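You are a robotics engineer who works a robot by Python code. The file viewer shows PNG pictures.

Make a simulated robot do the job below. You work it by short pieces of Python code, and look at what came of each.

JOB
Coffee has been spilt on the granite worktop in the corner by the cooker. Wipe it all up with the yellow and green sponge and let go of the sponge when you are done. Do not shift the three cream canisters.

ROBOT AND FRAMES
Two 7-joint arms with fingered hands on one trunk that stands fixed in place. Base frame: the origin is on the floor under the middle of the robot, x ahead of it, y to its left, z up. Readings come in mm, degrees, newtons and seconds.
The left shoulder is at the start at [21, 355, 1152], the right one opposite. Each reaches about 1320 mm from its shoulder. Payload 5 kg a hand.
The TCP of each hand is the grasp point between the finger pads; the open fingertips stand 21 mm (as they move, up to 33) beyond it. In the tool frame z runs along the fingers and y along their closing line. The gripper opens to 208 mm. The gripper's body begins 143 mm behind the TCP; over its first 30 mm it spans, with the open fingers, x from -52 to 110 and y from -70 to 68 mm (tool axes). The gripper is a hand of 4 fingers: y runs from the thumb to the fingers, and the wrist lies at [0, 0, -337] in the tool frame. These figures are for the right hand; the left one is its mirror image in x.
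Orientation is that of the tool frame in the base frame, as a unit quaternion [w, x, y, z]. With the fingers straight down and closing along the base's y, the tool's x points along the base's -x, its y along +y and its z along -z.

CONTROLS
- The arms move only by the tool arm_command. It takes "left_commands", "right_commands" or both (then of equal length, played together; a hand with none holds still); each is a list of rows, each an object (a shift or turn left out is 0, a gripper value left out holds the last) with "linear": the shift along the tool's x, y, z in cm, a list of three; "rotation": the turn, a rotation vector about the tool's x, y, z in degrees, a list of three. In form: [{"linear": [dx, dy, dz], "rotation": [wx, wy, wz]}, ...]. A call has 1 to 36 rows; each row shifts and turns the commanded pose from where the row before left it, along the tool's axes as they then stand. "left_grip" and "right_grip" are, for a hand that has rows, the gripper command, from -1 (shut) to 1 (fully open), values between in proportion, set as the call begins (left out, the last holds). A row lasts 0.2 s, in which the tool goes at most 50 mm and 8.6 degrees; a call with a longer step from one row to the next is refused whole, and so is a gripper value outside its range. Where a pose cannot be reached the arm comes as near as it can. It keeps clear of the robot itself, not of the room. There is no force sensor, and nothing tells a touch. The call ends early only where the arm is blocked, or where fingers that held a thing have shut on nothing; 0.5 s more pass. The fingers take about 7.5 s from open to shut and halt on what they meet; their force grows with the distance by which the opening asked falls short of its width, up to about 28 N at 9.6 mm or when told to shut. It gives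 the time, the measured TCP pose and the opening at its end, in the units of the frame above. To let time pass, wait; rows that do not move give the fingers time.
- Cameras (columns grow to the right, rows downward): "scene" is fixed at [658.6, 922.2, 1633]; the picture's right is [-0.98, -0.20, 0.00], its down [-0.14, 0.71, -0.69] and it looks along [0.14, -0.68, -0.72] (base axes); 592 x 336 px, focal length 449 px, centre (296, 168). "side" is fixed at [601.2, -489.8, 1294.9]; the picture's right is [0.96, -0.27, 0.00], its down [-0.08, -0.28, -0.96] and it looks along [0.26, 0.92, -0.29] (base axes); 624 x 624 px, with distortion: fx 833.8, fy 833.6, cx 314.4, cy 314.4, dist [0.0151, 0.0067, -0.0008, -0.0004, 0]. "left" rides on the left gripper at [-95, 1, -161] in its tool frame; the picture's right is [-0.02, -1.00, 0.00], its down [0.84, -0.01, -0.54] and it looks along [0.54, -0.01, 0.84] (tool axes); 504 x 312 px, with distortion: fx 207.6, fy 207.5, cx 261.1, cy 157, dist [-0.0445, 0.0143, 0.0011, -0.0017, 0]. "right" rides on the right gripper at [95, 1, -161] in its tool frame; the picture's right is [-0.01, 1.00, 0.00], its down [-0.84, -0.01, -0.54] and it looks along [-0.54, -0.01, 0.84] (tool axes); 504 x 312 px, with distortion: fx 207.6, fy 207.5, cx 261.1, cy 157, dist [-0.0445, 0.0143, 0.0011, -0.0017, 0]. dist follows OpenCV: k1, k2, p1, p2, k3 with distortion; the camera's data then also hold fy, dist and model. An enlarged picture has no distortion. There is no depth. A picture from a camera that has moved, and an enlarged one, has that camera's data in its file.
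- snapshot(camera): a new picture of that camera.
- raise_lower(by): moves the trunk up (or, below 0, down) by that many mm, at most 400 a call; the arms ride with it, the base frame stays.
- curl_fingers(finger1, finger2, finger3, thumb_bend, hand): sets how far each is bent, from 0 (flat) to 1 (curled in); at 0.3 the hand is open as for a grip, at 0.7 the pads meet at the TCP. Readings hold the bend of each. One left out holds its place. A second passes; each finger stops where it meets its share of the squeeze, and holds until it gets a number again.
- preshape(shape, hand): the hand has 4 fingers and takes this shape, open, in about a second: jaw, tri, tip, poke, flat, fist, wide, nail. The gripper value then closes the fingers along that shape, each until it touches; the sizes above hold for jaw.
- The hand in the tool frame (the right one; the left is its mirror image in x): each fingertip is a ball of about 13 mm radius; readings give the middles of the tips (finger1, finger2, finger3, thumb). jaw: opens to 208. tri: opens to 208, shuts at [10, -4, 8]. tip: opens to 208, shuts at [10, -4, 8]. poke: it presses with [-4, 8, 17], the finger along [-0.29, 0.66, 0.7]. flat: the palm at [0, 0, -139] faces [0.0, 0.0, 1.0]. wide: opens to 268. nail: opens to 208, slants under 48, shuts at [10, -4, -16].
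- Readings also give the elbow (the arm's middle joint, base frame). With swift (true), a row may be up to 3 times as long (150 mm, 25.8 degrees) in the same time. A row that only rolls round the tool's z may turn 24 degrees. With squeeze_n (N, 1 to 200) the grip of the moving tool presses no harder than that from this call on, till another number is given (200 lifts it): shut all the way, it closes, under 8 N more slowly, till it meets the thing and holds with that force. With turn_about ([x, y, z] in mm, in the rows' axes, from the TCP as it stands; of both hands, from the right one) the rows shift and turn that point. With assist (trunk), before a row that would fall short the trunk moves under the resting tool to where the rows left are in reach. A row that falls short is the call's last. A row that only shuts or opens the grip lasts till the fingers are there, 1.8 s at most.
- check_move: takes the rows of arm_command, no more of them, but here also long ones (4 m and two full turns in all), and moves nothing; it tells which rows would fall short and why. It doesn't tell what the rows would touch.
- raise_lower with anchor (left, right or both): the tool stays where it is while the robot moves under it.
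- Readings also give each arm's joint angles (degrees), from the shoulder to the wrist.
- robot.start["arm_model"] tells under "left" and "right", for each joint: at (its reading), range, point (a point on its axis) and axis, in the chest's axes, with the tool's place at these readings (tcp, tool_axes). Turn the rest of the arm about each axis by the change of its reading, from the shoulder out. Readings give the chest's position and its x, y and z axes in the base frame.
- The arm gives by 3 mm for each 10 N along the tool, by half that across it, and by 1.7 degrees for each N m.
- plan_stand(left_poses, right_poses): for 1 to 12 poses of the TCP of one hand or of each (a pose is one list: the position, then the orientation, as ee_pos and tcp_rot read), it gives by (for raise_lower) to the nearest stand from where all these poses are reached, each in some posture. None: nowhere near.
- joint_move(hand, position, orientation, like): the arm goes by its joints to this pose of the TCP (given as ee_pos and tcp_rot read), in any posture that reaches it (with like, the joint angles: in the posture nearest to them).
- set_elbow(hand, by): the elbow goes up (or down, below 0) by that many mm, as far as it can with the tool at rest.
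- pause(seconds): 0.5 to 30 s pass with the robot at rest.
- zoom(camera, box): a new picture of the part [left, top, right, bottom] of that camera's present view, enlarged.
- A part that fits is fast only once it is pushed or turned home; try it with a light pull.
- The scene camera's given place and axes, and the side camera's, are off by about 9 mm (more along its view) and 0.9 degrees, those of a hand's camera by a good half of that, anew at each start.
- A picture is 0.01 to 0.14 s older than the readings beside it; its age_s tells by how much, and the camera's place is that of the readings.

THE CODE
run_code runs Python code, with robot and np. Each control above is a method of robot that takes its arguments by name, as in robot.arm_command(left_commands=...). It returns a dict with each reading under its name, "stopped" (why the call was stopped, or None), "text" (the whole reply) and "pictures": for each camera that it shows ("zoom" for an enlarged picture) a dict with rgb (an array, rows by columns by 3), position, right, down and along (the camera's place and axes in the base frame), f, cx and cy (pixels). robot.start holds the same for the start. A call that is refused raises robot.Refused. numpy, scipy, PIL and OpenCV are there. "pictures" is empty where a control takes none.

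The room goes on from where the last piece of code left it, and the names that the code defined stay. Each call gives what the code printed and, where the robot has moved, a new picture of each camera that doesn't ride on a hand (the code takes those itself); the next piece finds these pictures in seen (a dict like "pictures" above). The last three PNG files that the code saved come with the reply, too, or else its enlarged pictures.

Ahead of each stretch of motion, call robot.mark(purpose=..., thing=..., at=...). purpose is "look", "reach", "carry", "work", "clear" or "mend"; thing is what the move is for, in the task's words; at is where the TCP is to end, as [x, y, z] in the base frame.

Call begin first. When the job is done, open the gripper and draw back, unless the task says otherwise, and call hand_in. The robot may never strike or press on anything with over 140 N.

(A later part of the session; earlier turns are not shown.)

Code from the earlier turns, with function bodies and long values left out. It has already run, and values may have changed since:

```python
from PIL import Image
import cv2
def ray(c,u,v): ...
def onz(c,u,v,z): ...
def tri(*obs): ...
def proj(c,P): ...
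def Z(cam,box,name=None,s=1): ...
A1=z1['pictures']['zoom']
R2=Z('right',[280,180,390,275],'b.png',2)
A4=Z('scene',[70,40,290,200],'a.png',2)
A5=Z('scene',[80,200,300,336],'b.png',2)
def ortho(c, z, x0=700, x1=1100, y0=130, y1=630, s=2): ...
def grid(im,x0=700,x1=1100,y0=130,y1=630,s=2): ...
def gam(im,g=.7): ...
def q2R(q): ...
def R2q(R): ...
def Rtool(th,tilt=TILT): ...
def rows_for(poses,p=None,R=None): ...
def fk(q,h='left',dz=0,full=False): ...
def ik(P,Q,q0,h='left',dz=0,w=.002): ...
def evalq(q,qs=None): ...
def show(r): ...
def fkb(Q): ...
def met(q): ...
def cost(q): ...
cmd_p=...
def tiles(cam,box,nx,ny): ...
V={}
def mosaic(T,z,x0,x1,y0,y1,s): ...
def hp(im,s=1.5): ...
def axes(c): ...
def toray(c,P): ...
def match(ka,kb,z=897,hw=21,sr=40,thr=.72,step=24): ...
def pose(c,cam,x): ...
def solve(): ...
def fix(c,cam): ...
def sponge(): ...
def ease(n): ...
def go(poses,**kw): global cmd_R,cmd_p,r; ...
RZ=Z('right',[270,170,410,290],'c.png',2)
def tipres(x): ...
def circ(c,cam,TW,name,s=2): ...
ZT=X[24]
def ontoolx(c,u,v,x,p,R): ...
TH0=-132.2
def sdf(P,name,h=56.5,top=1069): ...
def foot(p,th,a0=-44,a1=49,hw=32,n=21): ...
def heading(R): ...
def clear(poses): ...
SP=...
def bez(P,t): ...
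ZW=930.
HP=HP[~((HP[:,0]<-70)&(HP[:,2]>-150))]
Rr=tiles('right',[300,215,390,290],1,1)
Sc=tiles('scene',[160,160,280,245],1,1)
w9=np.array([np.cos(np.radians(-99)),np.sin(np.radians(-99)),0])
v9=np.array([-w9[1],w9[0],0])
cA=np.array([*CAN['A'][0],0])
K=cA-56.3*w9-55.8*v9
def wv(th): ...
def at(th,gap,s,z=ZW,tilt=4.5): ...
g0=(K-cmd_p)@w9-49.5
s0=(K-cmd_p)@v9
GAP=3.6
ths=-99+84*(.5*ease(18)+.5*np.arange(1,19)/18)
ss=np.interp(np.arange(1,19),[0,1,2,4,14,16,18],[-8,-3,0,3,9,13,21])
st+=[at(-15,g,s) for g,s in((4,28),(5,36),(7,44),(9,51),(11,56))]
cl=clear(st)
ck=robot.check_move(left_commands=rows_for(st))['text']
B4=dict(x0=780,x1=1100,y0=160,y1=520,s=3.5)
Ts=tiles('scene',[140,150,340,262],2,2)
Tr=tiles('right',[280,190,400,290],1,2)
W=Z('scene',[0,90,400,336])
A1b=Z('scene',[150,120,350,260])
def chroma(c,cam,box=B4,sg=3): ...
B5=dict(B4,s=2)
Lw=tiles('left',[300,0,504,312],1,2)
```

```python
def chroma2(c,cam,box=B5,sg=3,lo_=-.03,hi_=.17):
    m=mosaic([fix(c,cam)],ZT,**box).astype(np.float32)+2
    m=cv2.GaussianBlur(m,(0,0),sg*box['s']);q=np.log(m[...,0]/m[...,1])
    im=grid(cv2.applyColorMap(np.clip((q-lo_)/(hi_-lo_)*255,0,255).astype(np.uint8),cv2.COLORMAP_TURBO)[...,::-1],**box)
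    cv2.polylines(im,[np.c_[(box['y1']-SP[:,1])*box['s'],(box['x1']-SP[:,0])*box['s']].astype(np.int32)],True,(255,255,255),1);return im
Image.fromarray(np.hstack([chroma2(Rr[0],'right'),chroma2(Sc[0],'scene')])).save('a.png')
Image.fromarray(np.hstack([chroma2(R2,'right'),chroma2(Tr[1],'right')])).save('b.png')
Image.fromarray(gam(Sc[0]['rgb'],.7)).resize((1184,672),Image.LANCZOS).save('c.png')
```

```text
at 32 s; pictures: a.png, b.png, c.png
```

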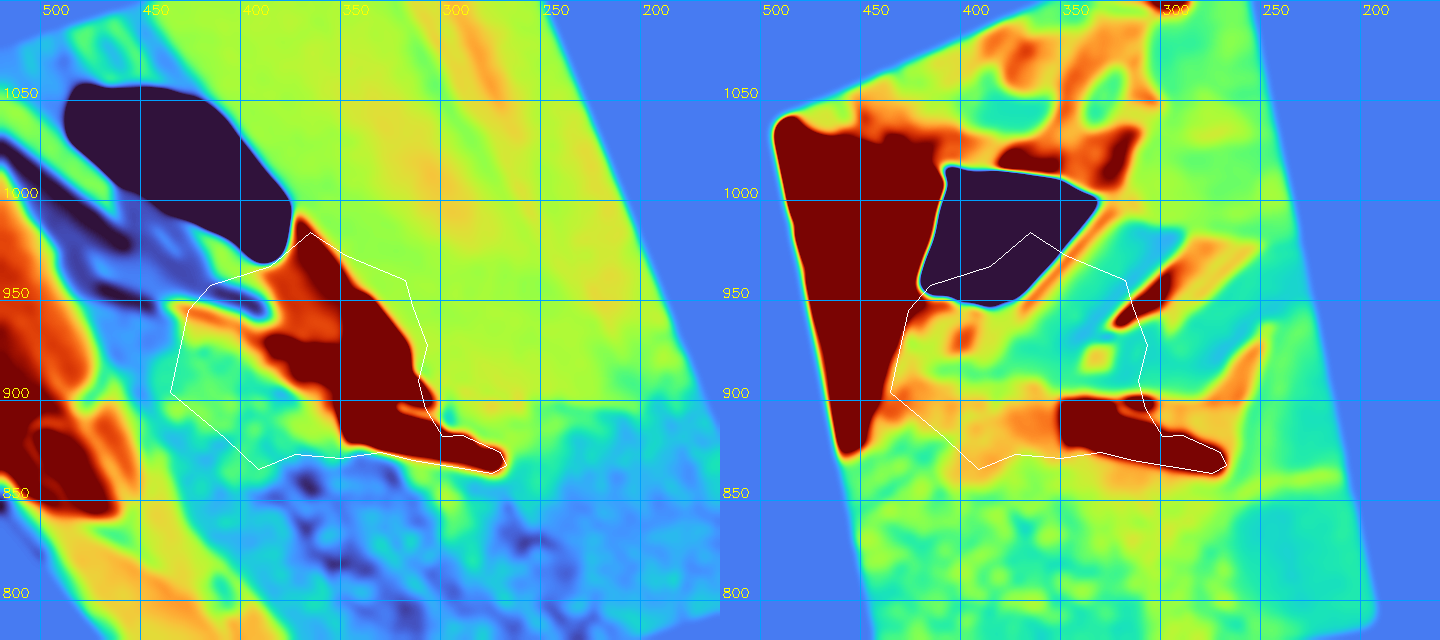

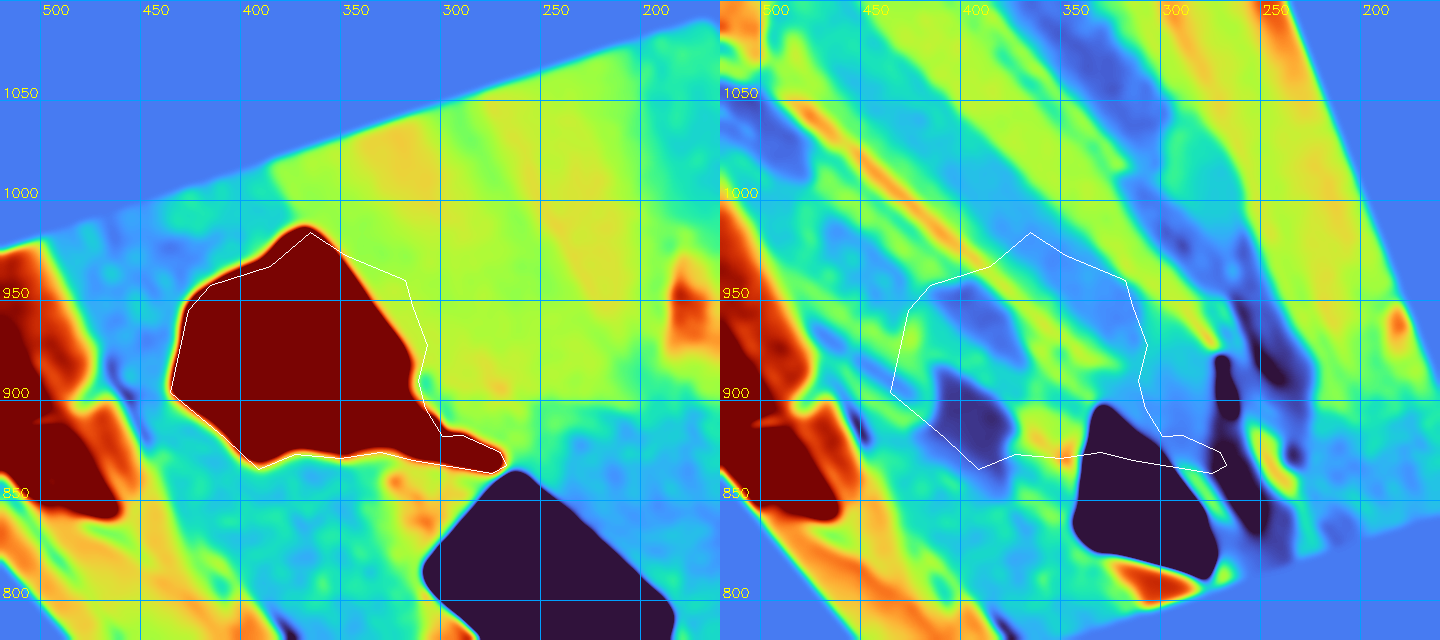

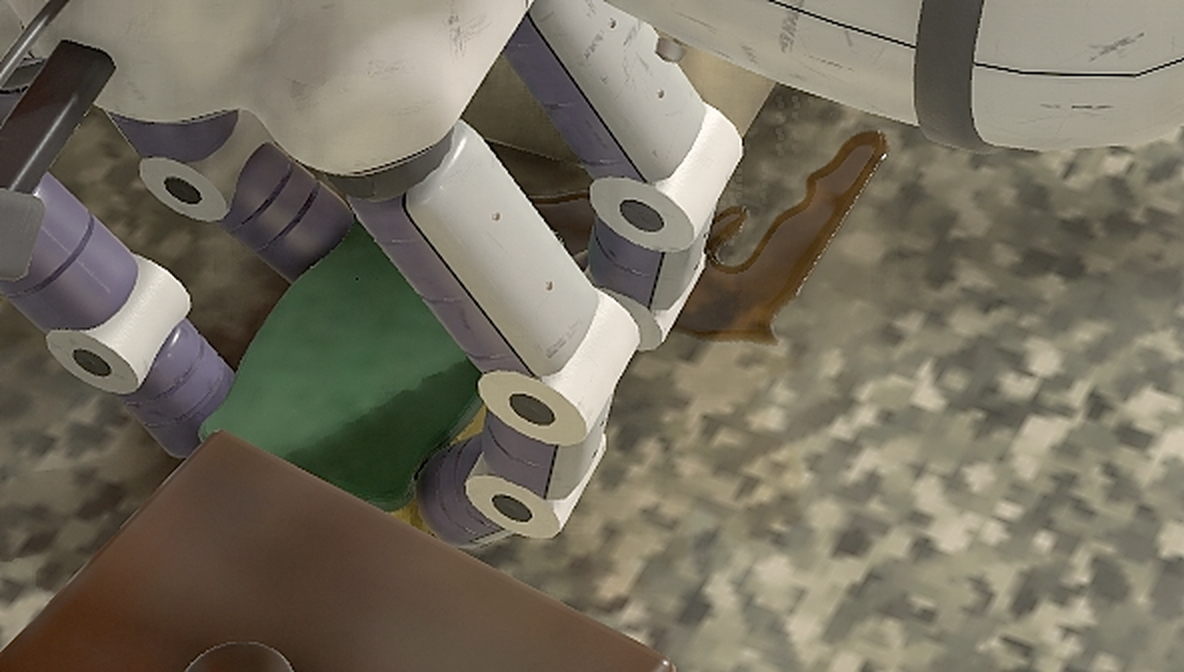

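```python
HOME=np.array([766,226,931.0])
ts_=ease(20);u=np.arange(1,21)/20
rate=np.interp(u,[0,.1,.25,.85,1],[0,.15,1,1,.25]);fr=np.cumsum(rate)/rate.sum()
back=[(bez([cmd_p,cmd_p+[-75,14,0],[752,262,975],HOME+[-3,3,24],HOME],t),Rtool(-15+(TH0+15)*f,4.5+.5*f)) for t,f in zip(ts_,fr)]
cl=clear(back);print(cl[:,0],cl.min(0),np.diff(fr).max()*117)
print('right hand gap',min(np.linalg.norm((p+R.apply(HP))[:,:2]-[560,120],axis=1).min() for p,R in back))
ck=robot.check_move(left_commands=rows_for(back))['text'];print(ck)
if cl.min()>10 and ck.startswith('every'):
    robot.mark(purpose='carry',thing='yellow and green sponge',at=HOME.tolist())
    go(back)
    A3b=Z('scene',[160,165,285,245]);Image.fromarray(gam(A3b['rgb'],.6)).resize((1480,840),Image.LANCZOS).save('a.png')
    Lw=tiles('left',[230,0,504,160],2,2)
    Image.fromarray(grid(gam(mosaic([fix(c,'left') for c in Lw],ZT,**B4),.6),**B4)).save('b.png')
    Z('side',[200,330,440,570],'c.png',2)
```

```text
[17.5 22.  27.2 30.9 33.6 31.7 31.7 32.3 32.3 32.1 31.8 32.  33.2 35.6
 28.3 22.9 19.7 18.5 18.4 18.6] [ 17.5  16.2 172.6 215.5] 7.370078740157481
right hand gap 133.80605222977326
every row is in reach
left fingertips at the last pose, as now bent (base frame): [[756.0, 273.0, 920.0], [717.0, 229.0, 925.0], [774.0, 177.0, 924.0], [813.0, 220.0, 919.0]]
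{'stopped': None, 'time_s': 36.6, 'left_ee_pos': [767.3, 225.5, 931.3], 'left_tcp_rot': [-0.039, -0.407, 0.912, -0.018], 'left_opening': 48.9, 'left_fingertips': [[-28.9, 39.0, 7.3], [29.0, 38.2, 8.5], [29.0, -39.7, 8.9], [-28.9, -37.8, 8.7]], 'left_joint angles': [92.2, 31.4, -79.9, 83.4, -84.5, 100.3, 11.2], 'left_elbow': [475.6, 589.3, 1173.0], 'chest position': [-0.6, 0.7, 1152.0]}
err [ 1.3 -0.5  0.3] [ 0.01 -0.1   0.3 ]
at 37 s; pictures: scene, side, a.png, b.png, c.png
```

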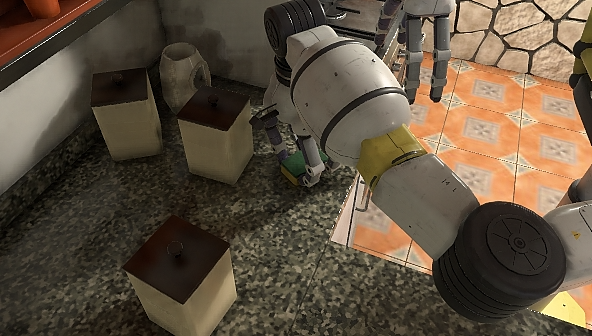

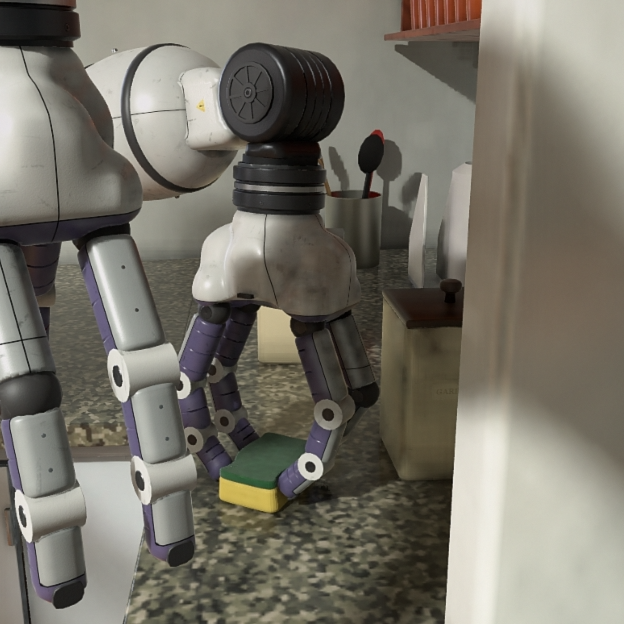

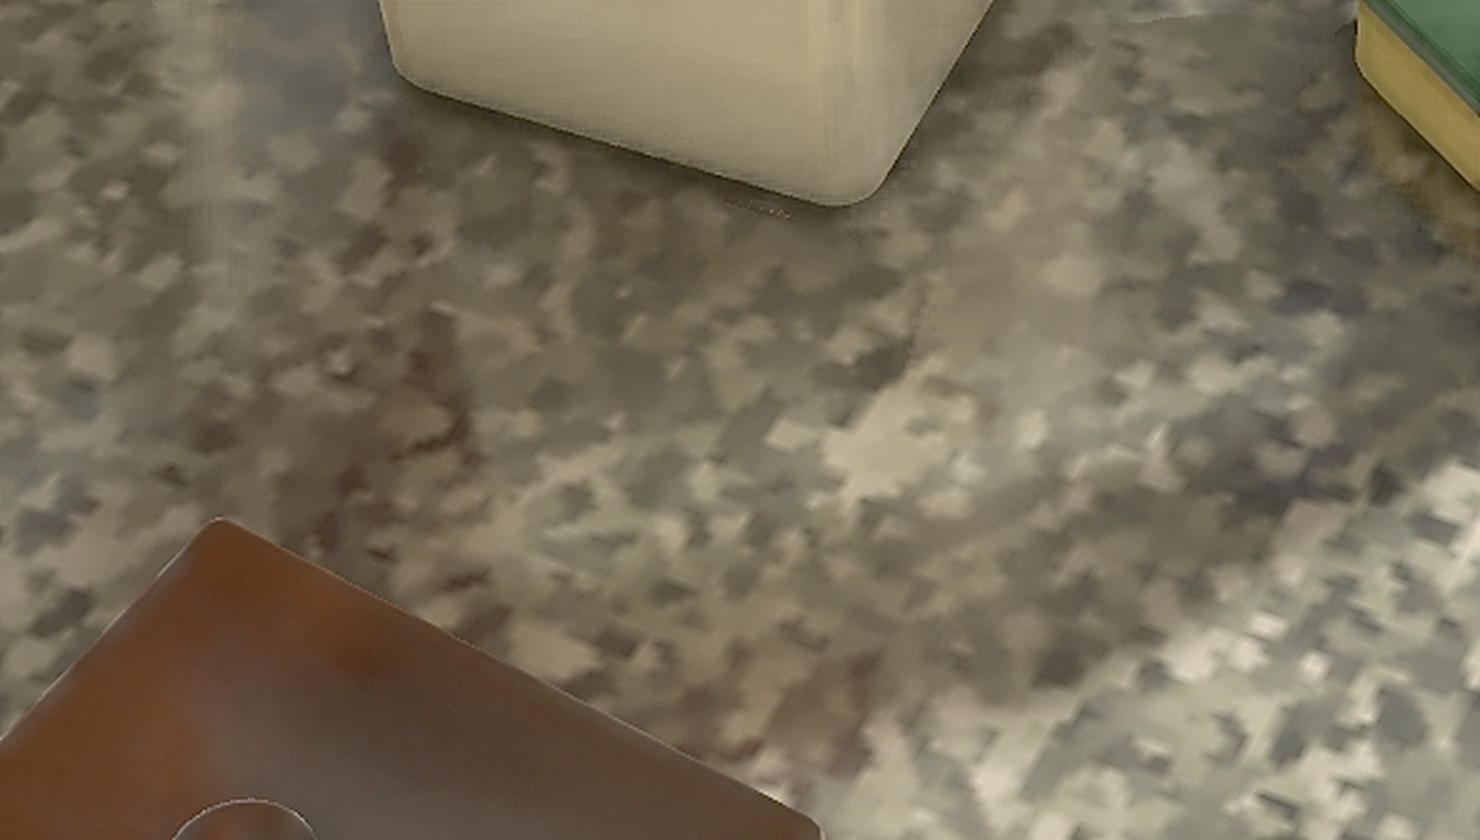

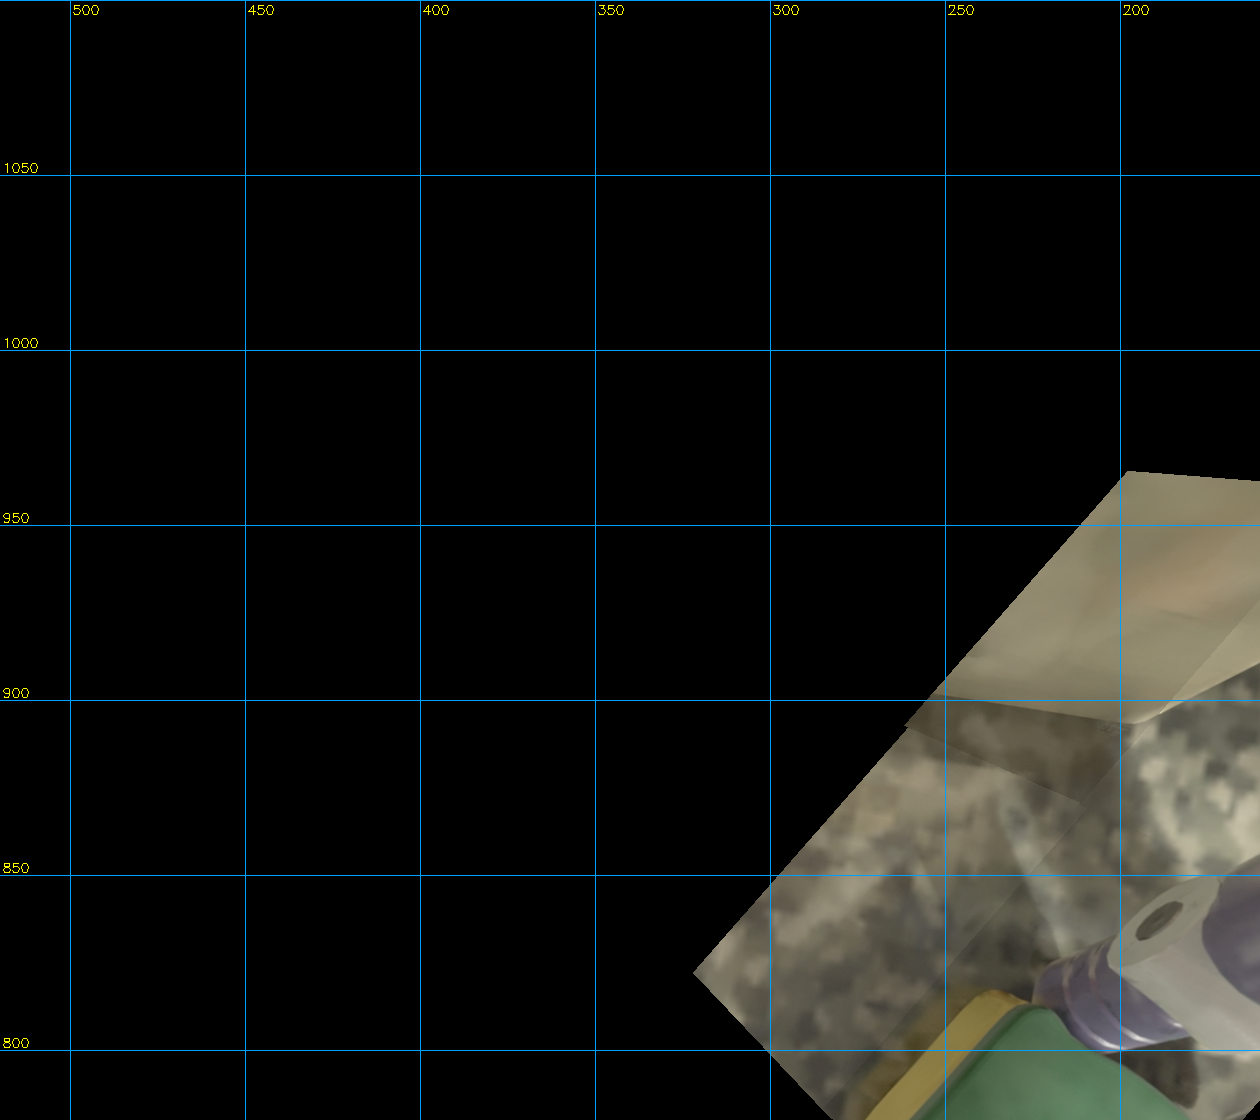

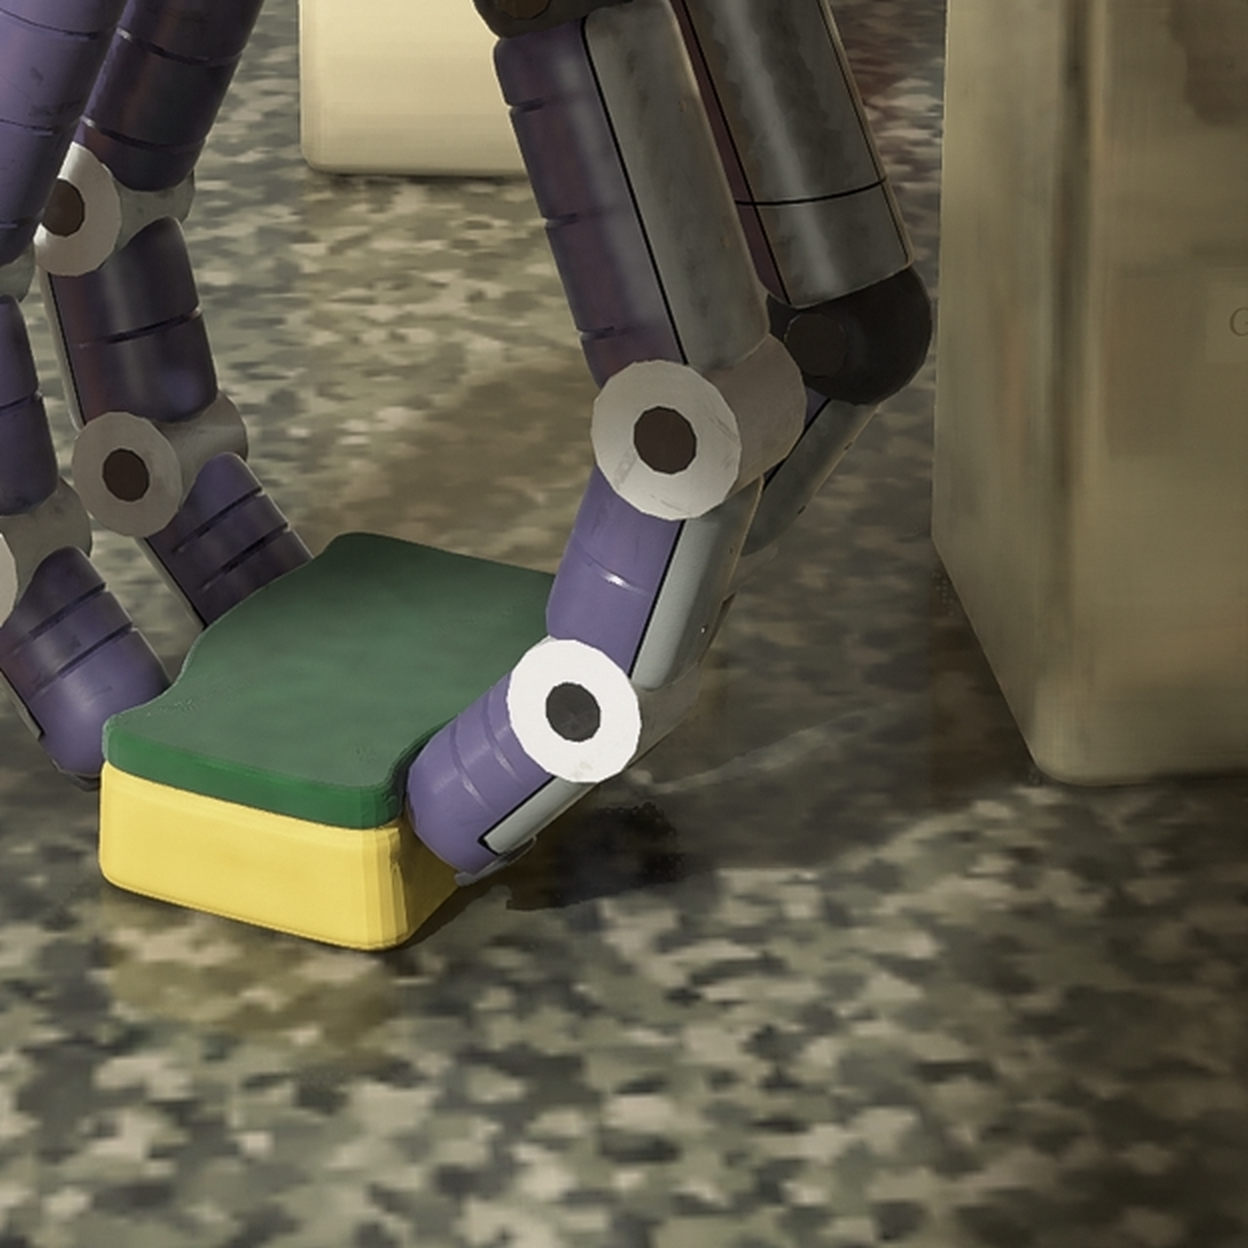

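```python
R2b=Z('right',[280,180,390,275])
Image.fromarray(np.vstack([gam(R2['rgb'],.7),gam(R2b['rgb'],.7)])).resize((1008,1248),Image.LANCZOS).save('a.png')
Rc=Z('right',[305,225,389,277]);Image.fromarray(gam(Rc['rgb'],.7)).resize((1512,936),Image.LANCZOS).save('b.png')
Image.fromarray(np.hstack([chroma2(Rc,'right'),chroma2(A3b,'scene',hi_=.3)])).save('c.png')
```

```text
at 37 s; pictures: a.png, b.png, c.png
```

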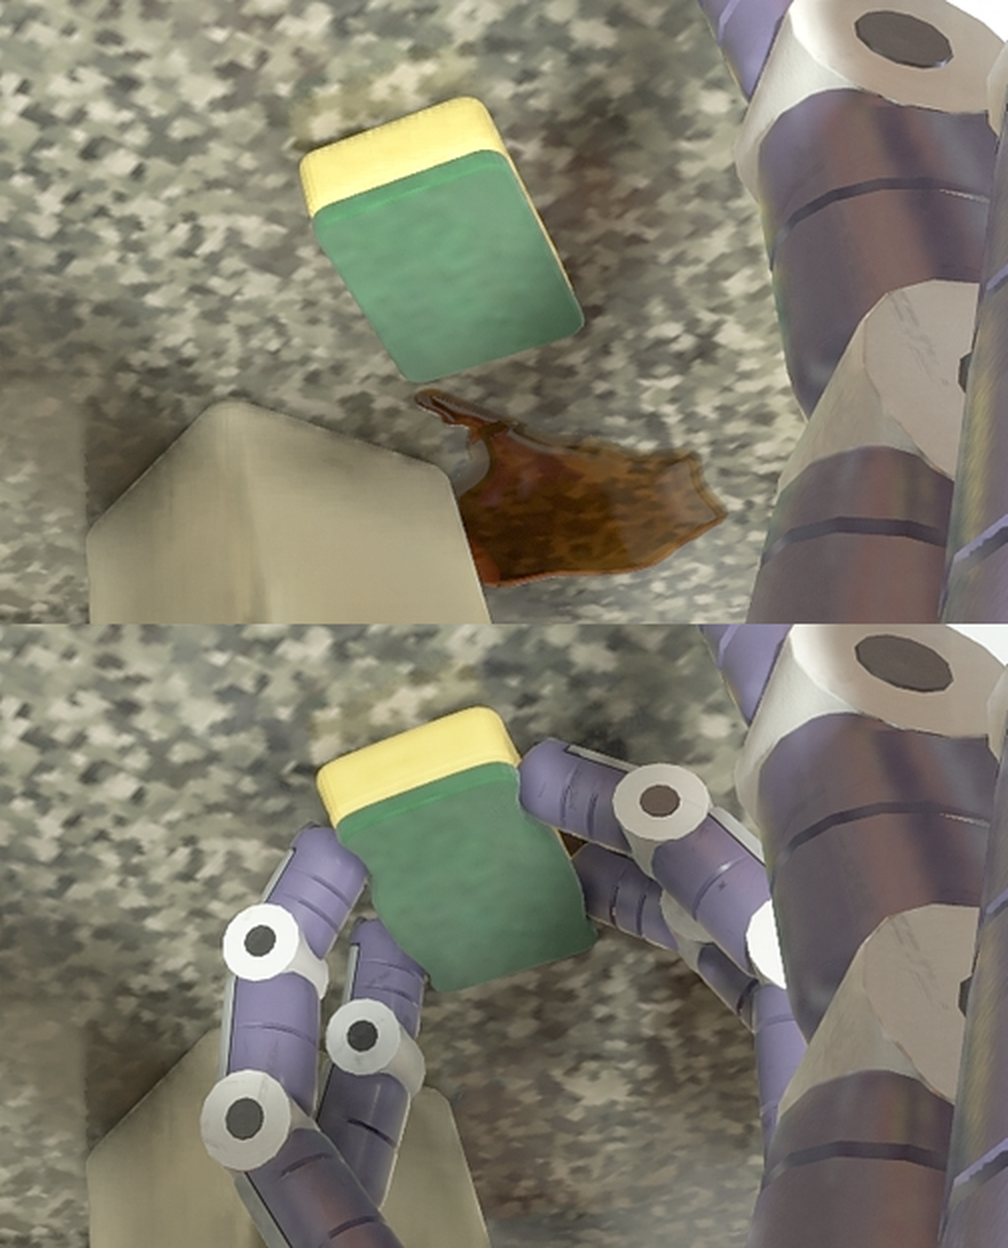

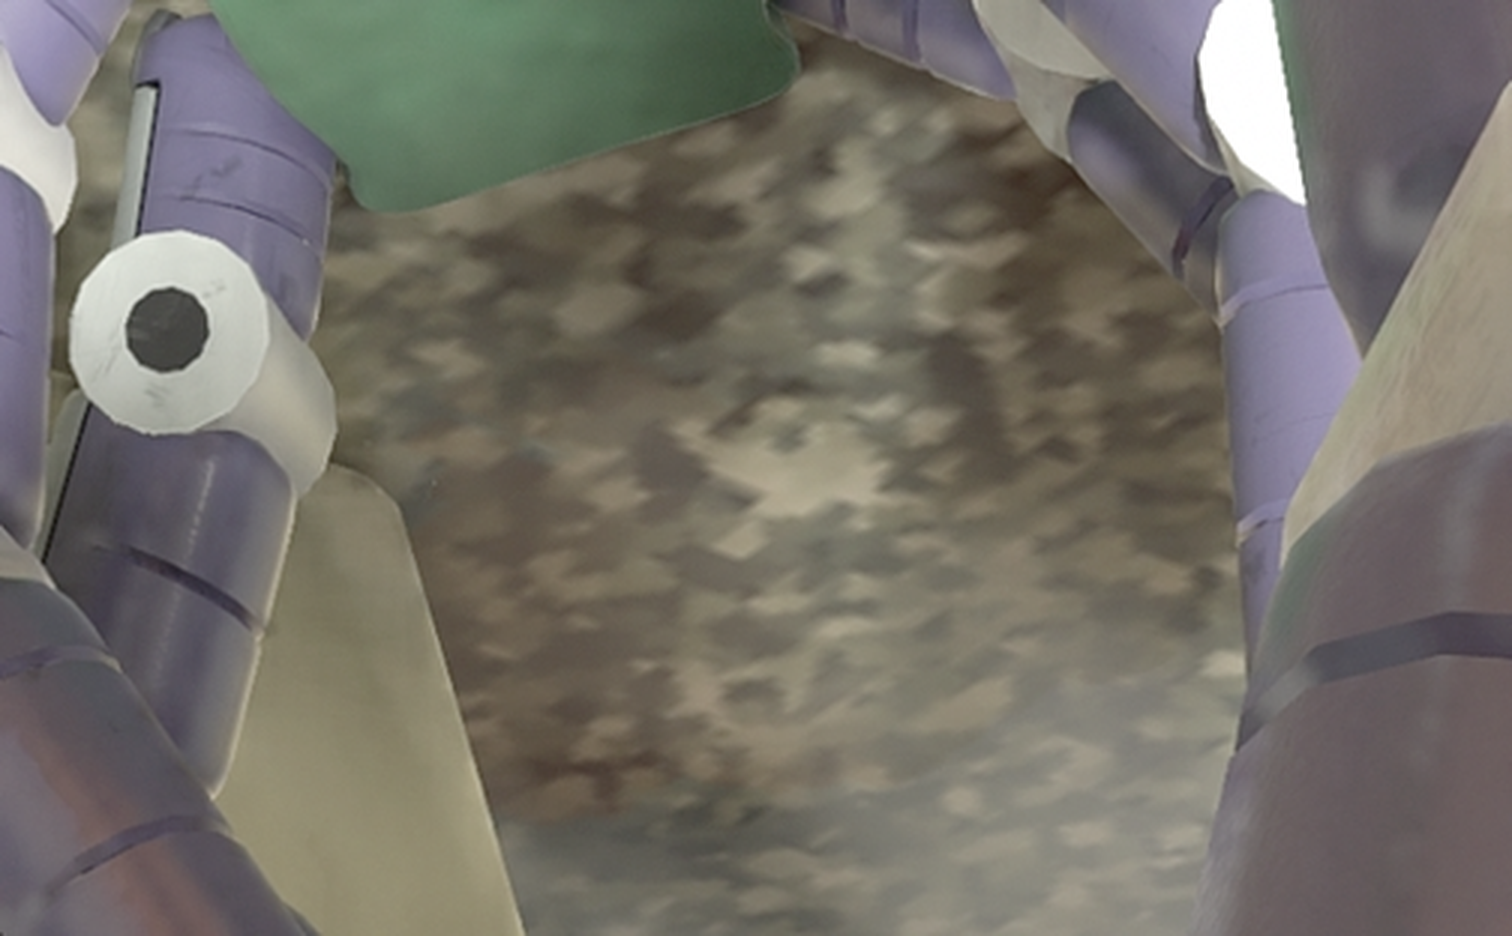

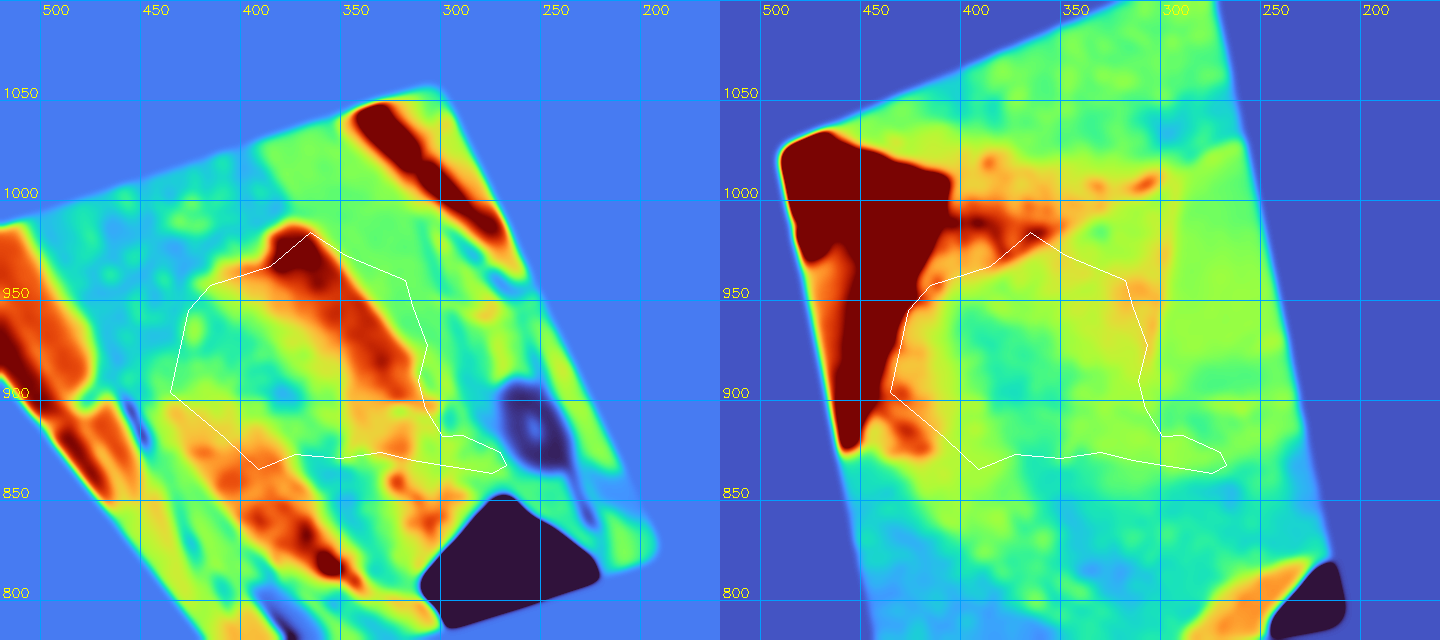

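```python
B6=dict(x0=880,x1=1040,y0=130,y1=460,s=4)
def sat(im,k=2.):
    f=gam(im,.7).astype(float);m=f.mean(2,keepdims=True);return np.clip(m+k*(f-m),0,255).astype(np.uint8)
Image.fromarray(np.vstack([grid(sat(mosaic([fix(c,'right')],ZT,**B6)),**B6) for c in (R2,R2b)])).save('a.png')
A4b=Z('scene',[70,40,290,200]);A5b=Z('scene',[80,200,300,336])
def shift(a,b,u,v,h=14):
    def e(im):
        g=np.log(im.astype(np.float32).mean(2)+10);g=cv2.GaussianBlur(g,(0,0),1);return np.hypot(*np.gradient(g))
    u//=2;v//=2;m=cv2.matchTemplate(e(b['rgb'])[v-h-5:v+h+5,u-h-5:u+h+5],e(a['rgb'])[v-h:v+h,u-h:u+h],cv2.TM_CCOEFF_NORMED)
    return tuple(int(i)-5 for i in np.unravel_index(m.argmax(),m.shape)),round(float(m.max()),2)
print('A',[shift(A4,A4b,*p) for p in((792,378),(573,320),(685,186))]);print('B',[shift(A4,A4b,*p) for p in((457,246),(215,277))]);print('C',[shift(A5,A5b,*p) for p in((792,214),(558,505),(258,330))])
Image.fromarray(np.vstack([grid(sat(mosaic([fix(c,'right')],ZT,**B6)),**B6) for c in (RZ,Rc)])).save('b.png')
```

```text
A [((0, 0), 0.87), ((0, 0), 0.99), ((0, 0), 0.99)]
B [((0, 0), 1.0), ((0, 0), 1.0)]
C [((0, 0), 0.7), ((0, 0), 0.94), ((0, 0), 0.92)]
at 37 s; pictures: a.png, b.png
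```

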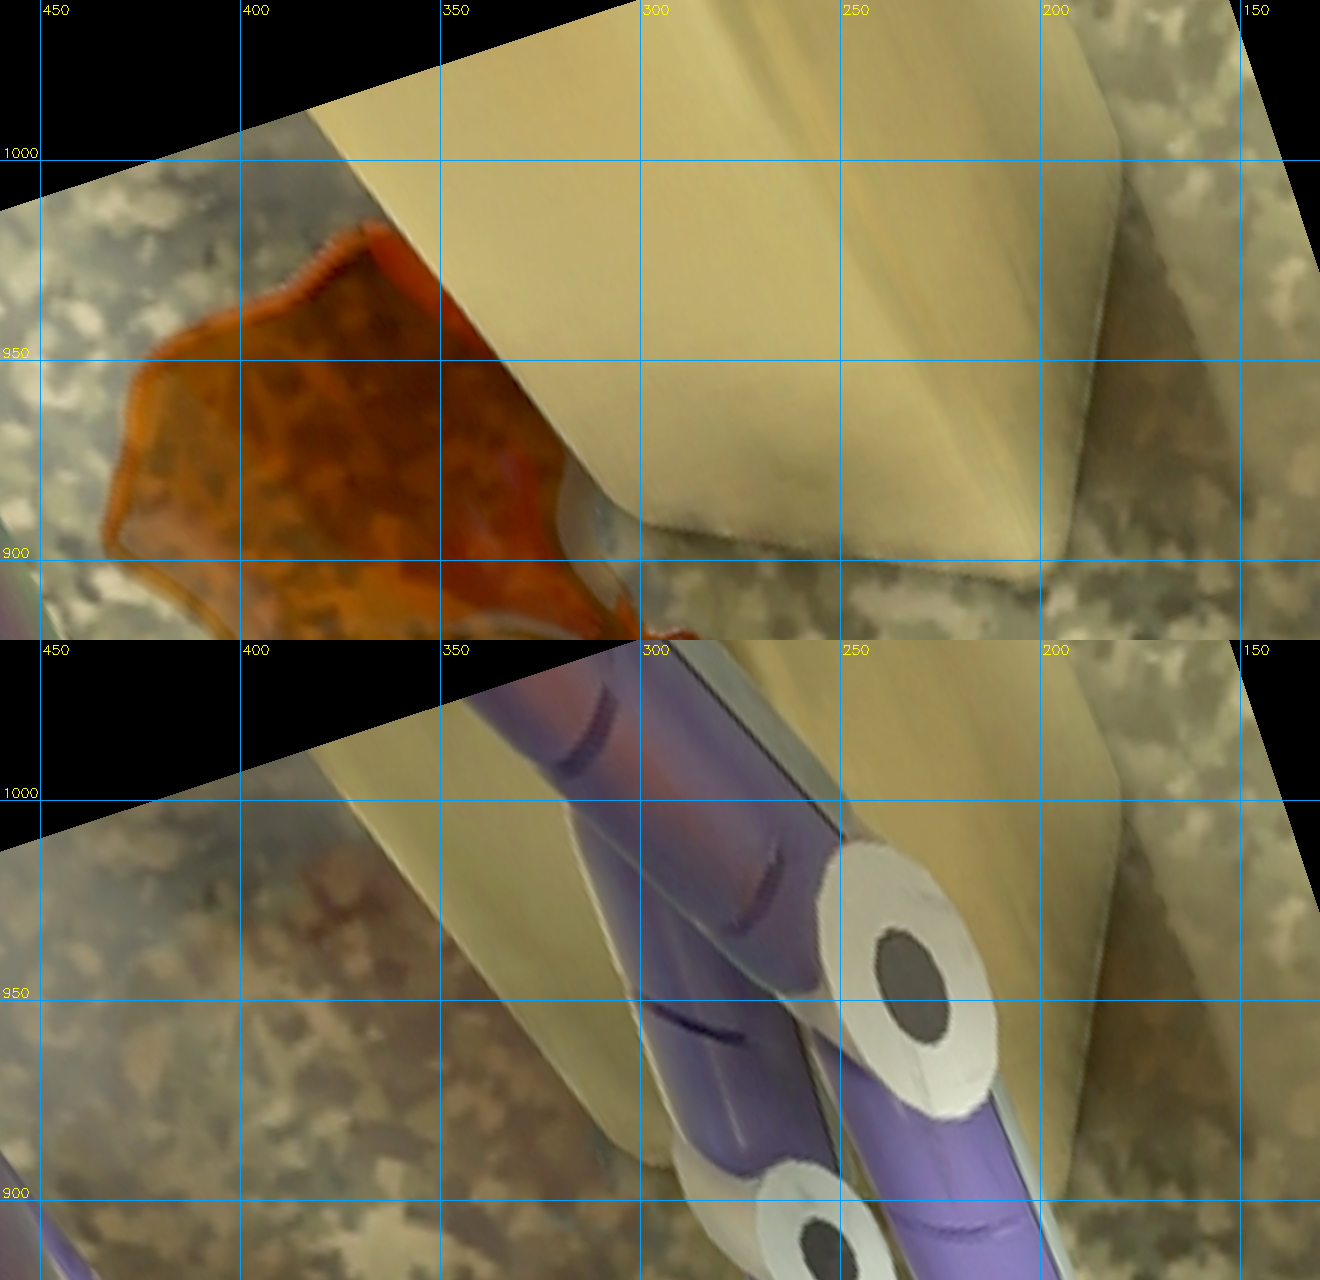

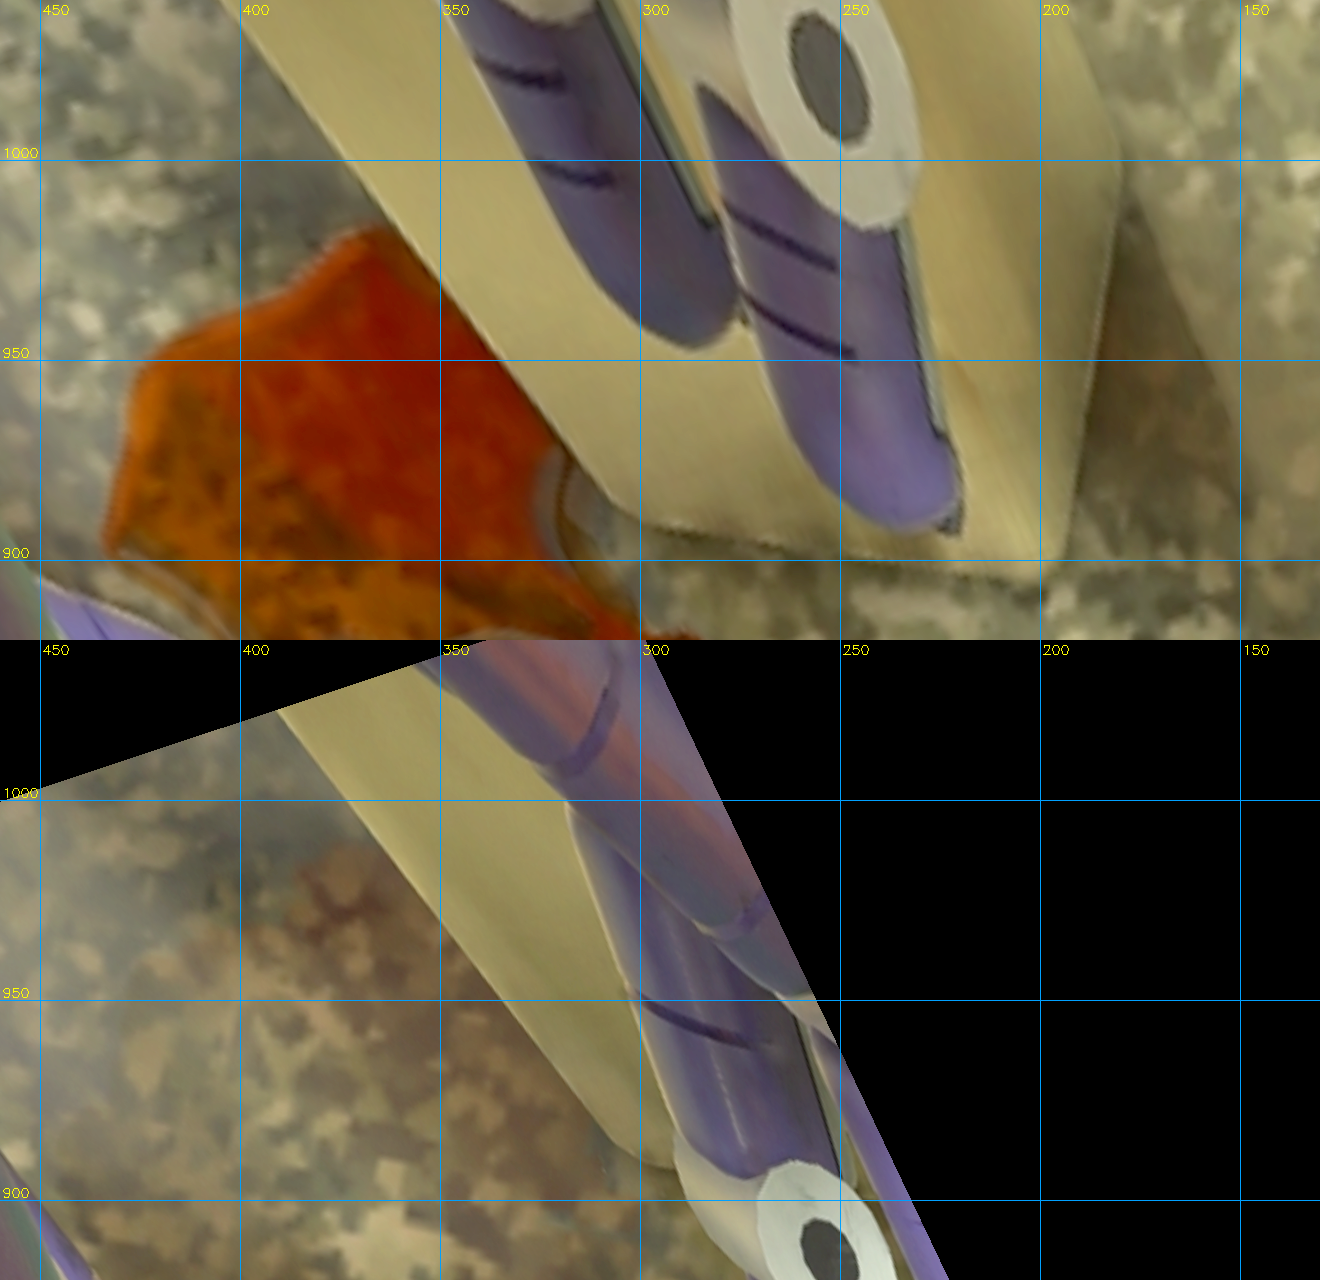

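```python
B7=dict(x0=780,x1=1060,y0=220,y1=500,s=4)
def view(T,cam,k=2.5,g=.7,box=B7):
    im=grid(sat(mosaic([fix(c,cam) for c in T],ZT,**box),k),**box)
    for a,b in np.c_[(box['y1']-SP[:,1])*box['s'],(box['x1']-SP[:,0])*box['s']].astype(int): cv2.circle(im,(int(a),int(b)),2,(255,255,255),-1)
    return im
Image.fromarray(view([Rc],'right')).save('a.png')
Image.fromarray(view([A3b],'scene',2.)).save('b.png')
Image.fromarray(view(V['right']['T'],'right')).save('c.png')
```

```text
at 37 s; pictures: a.png, b.png, c.png
```

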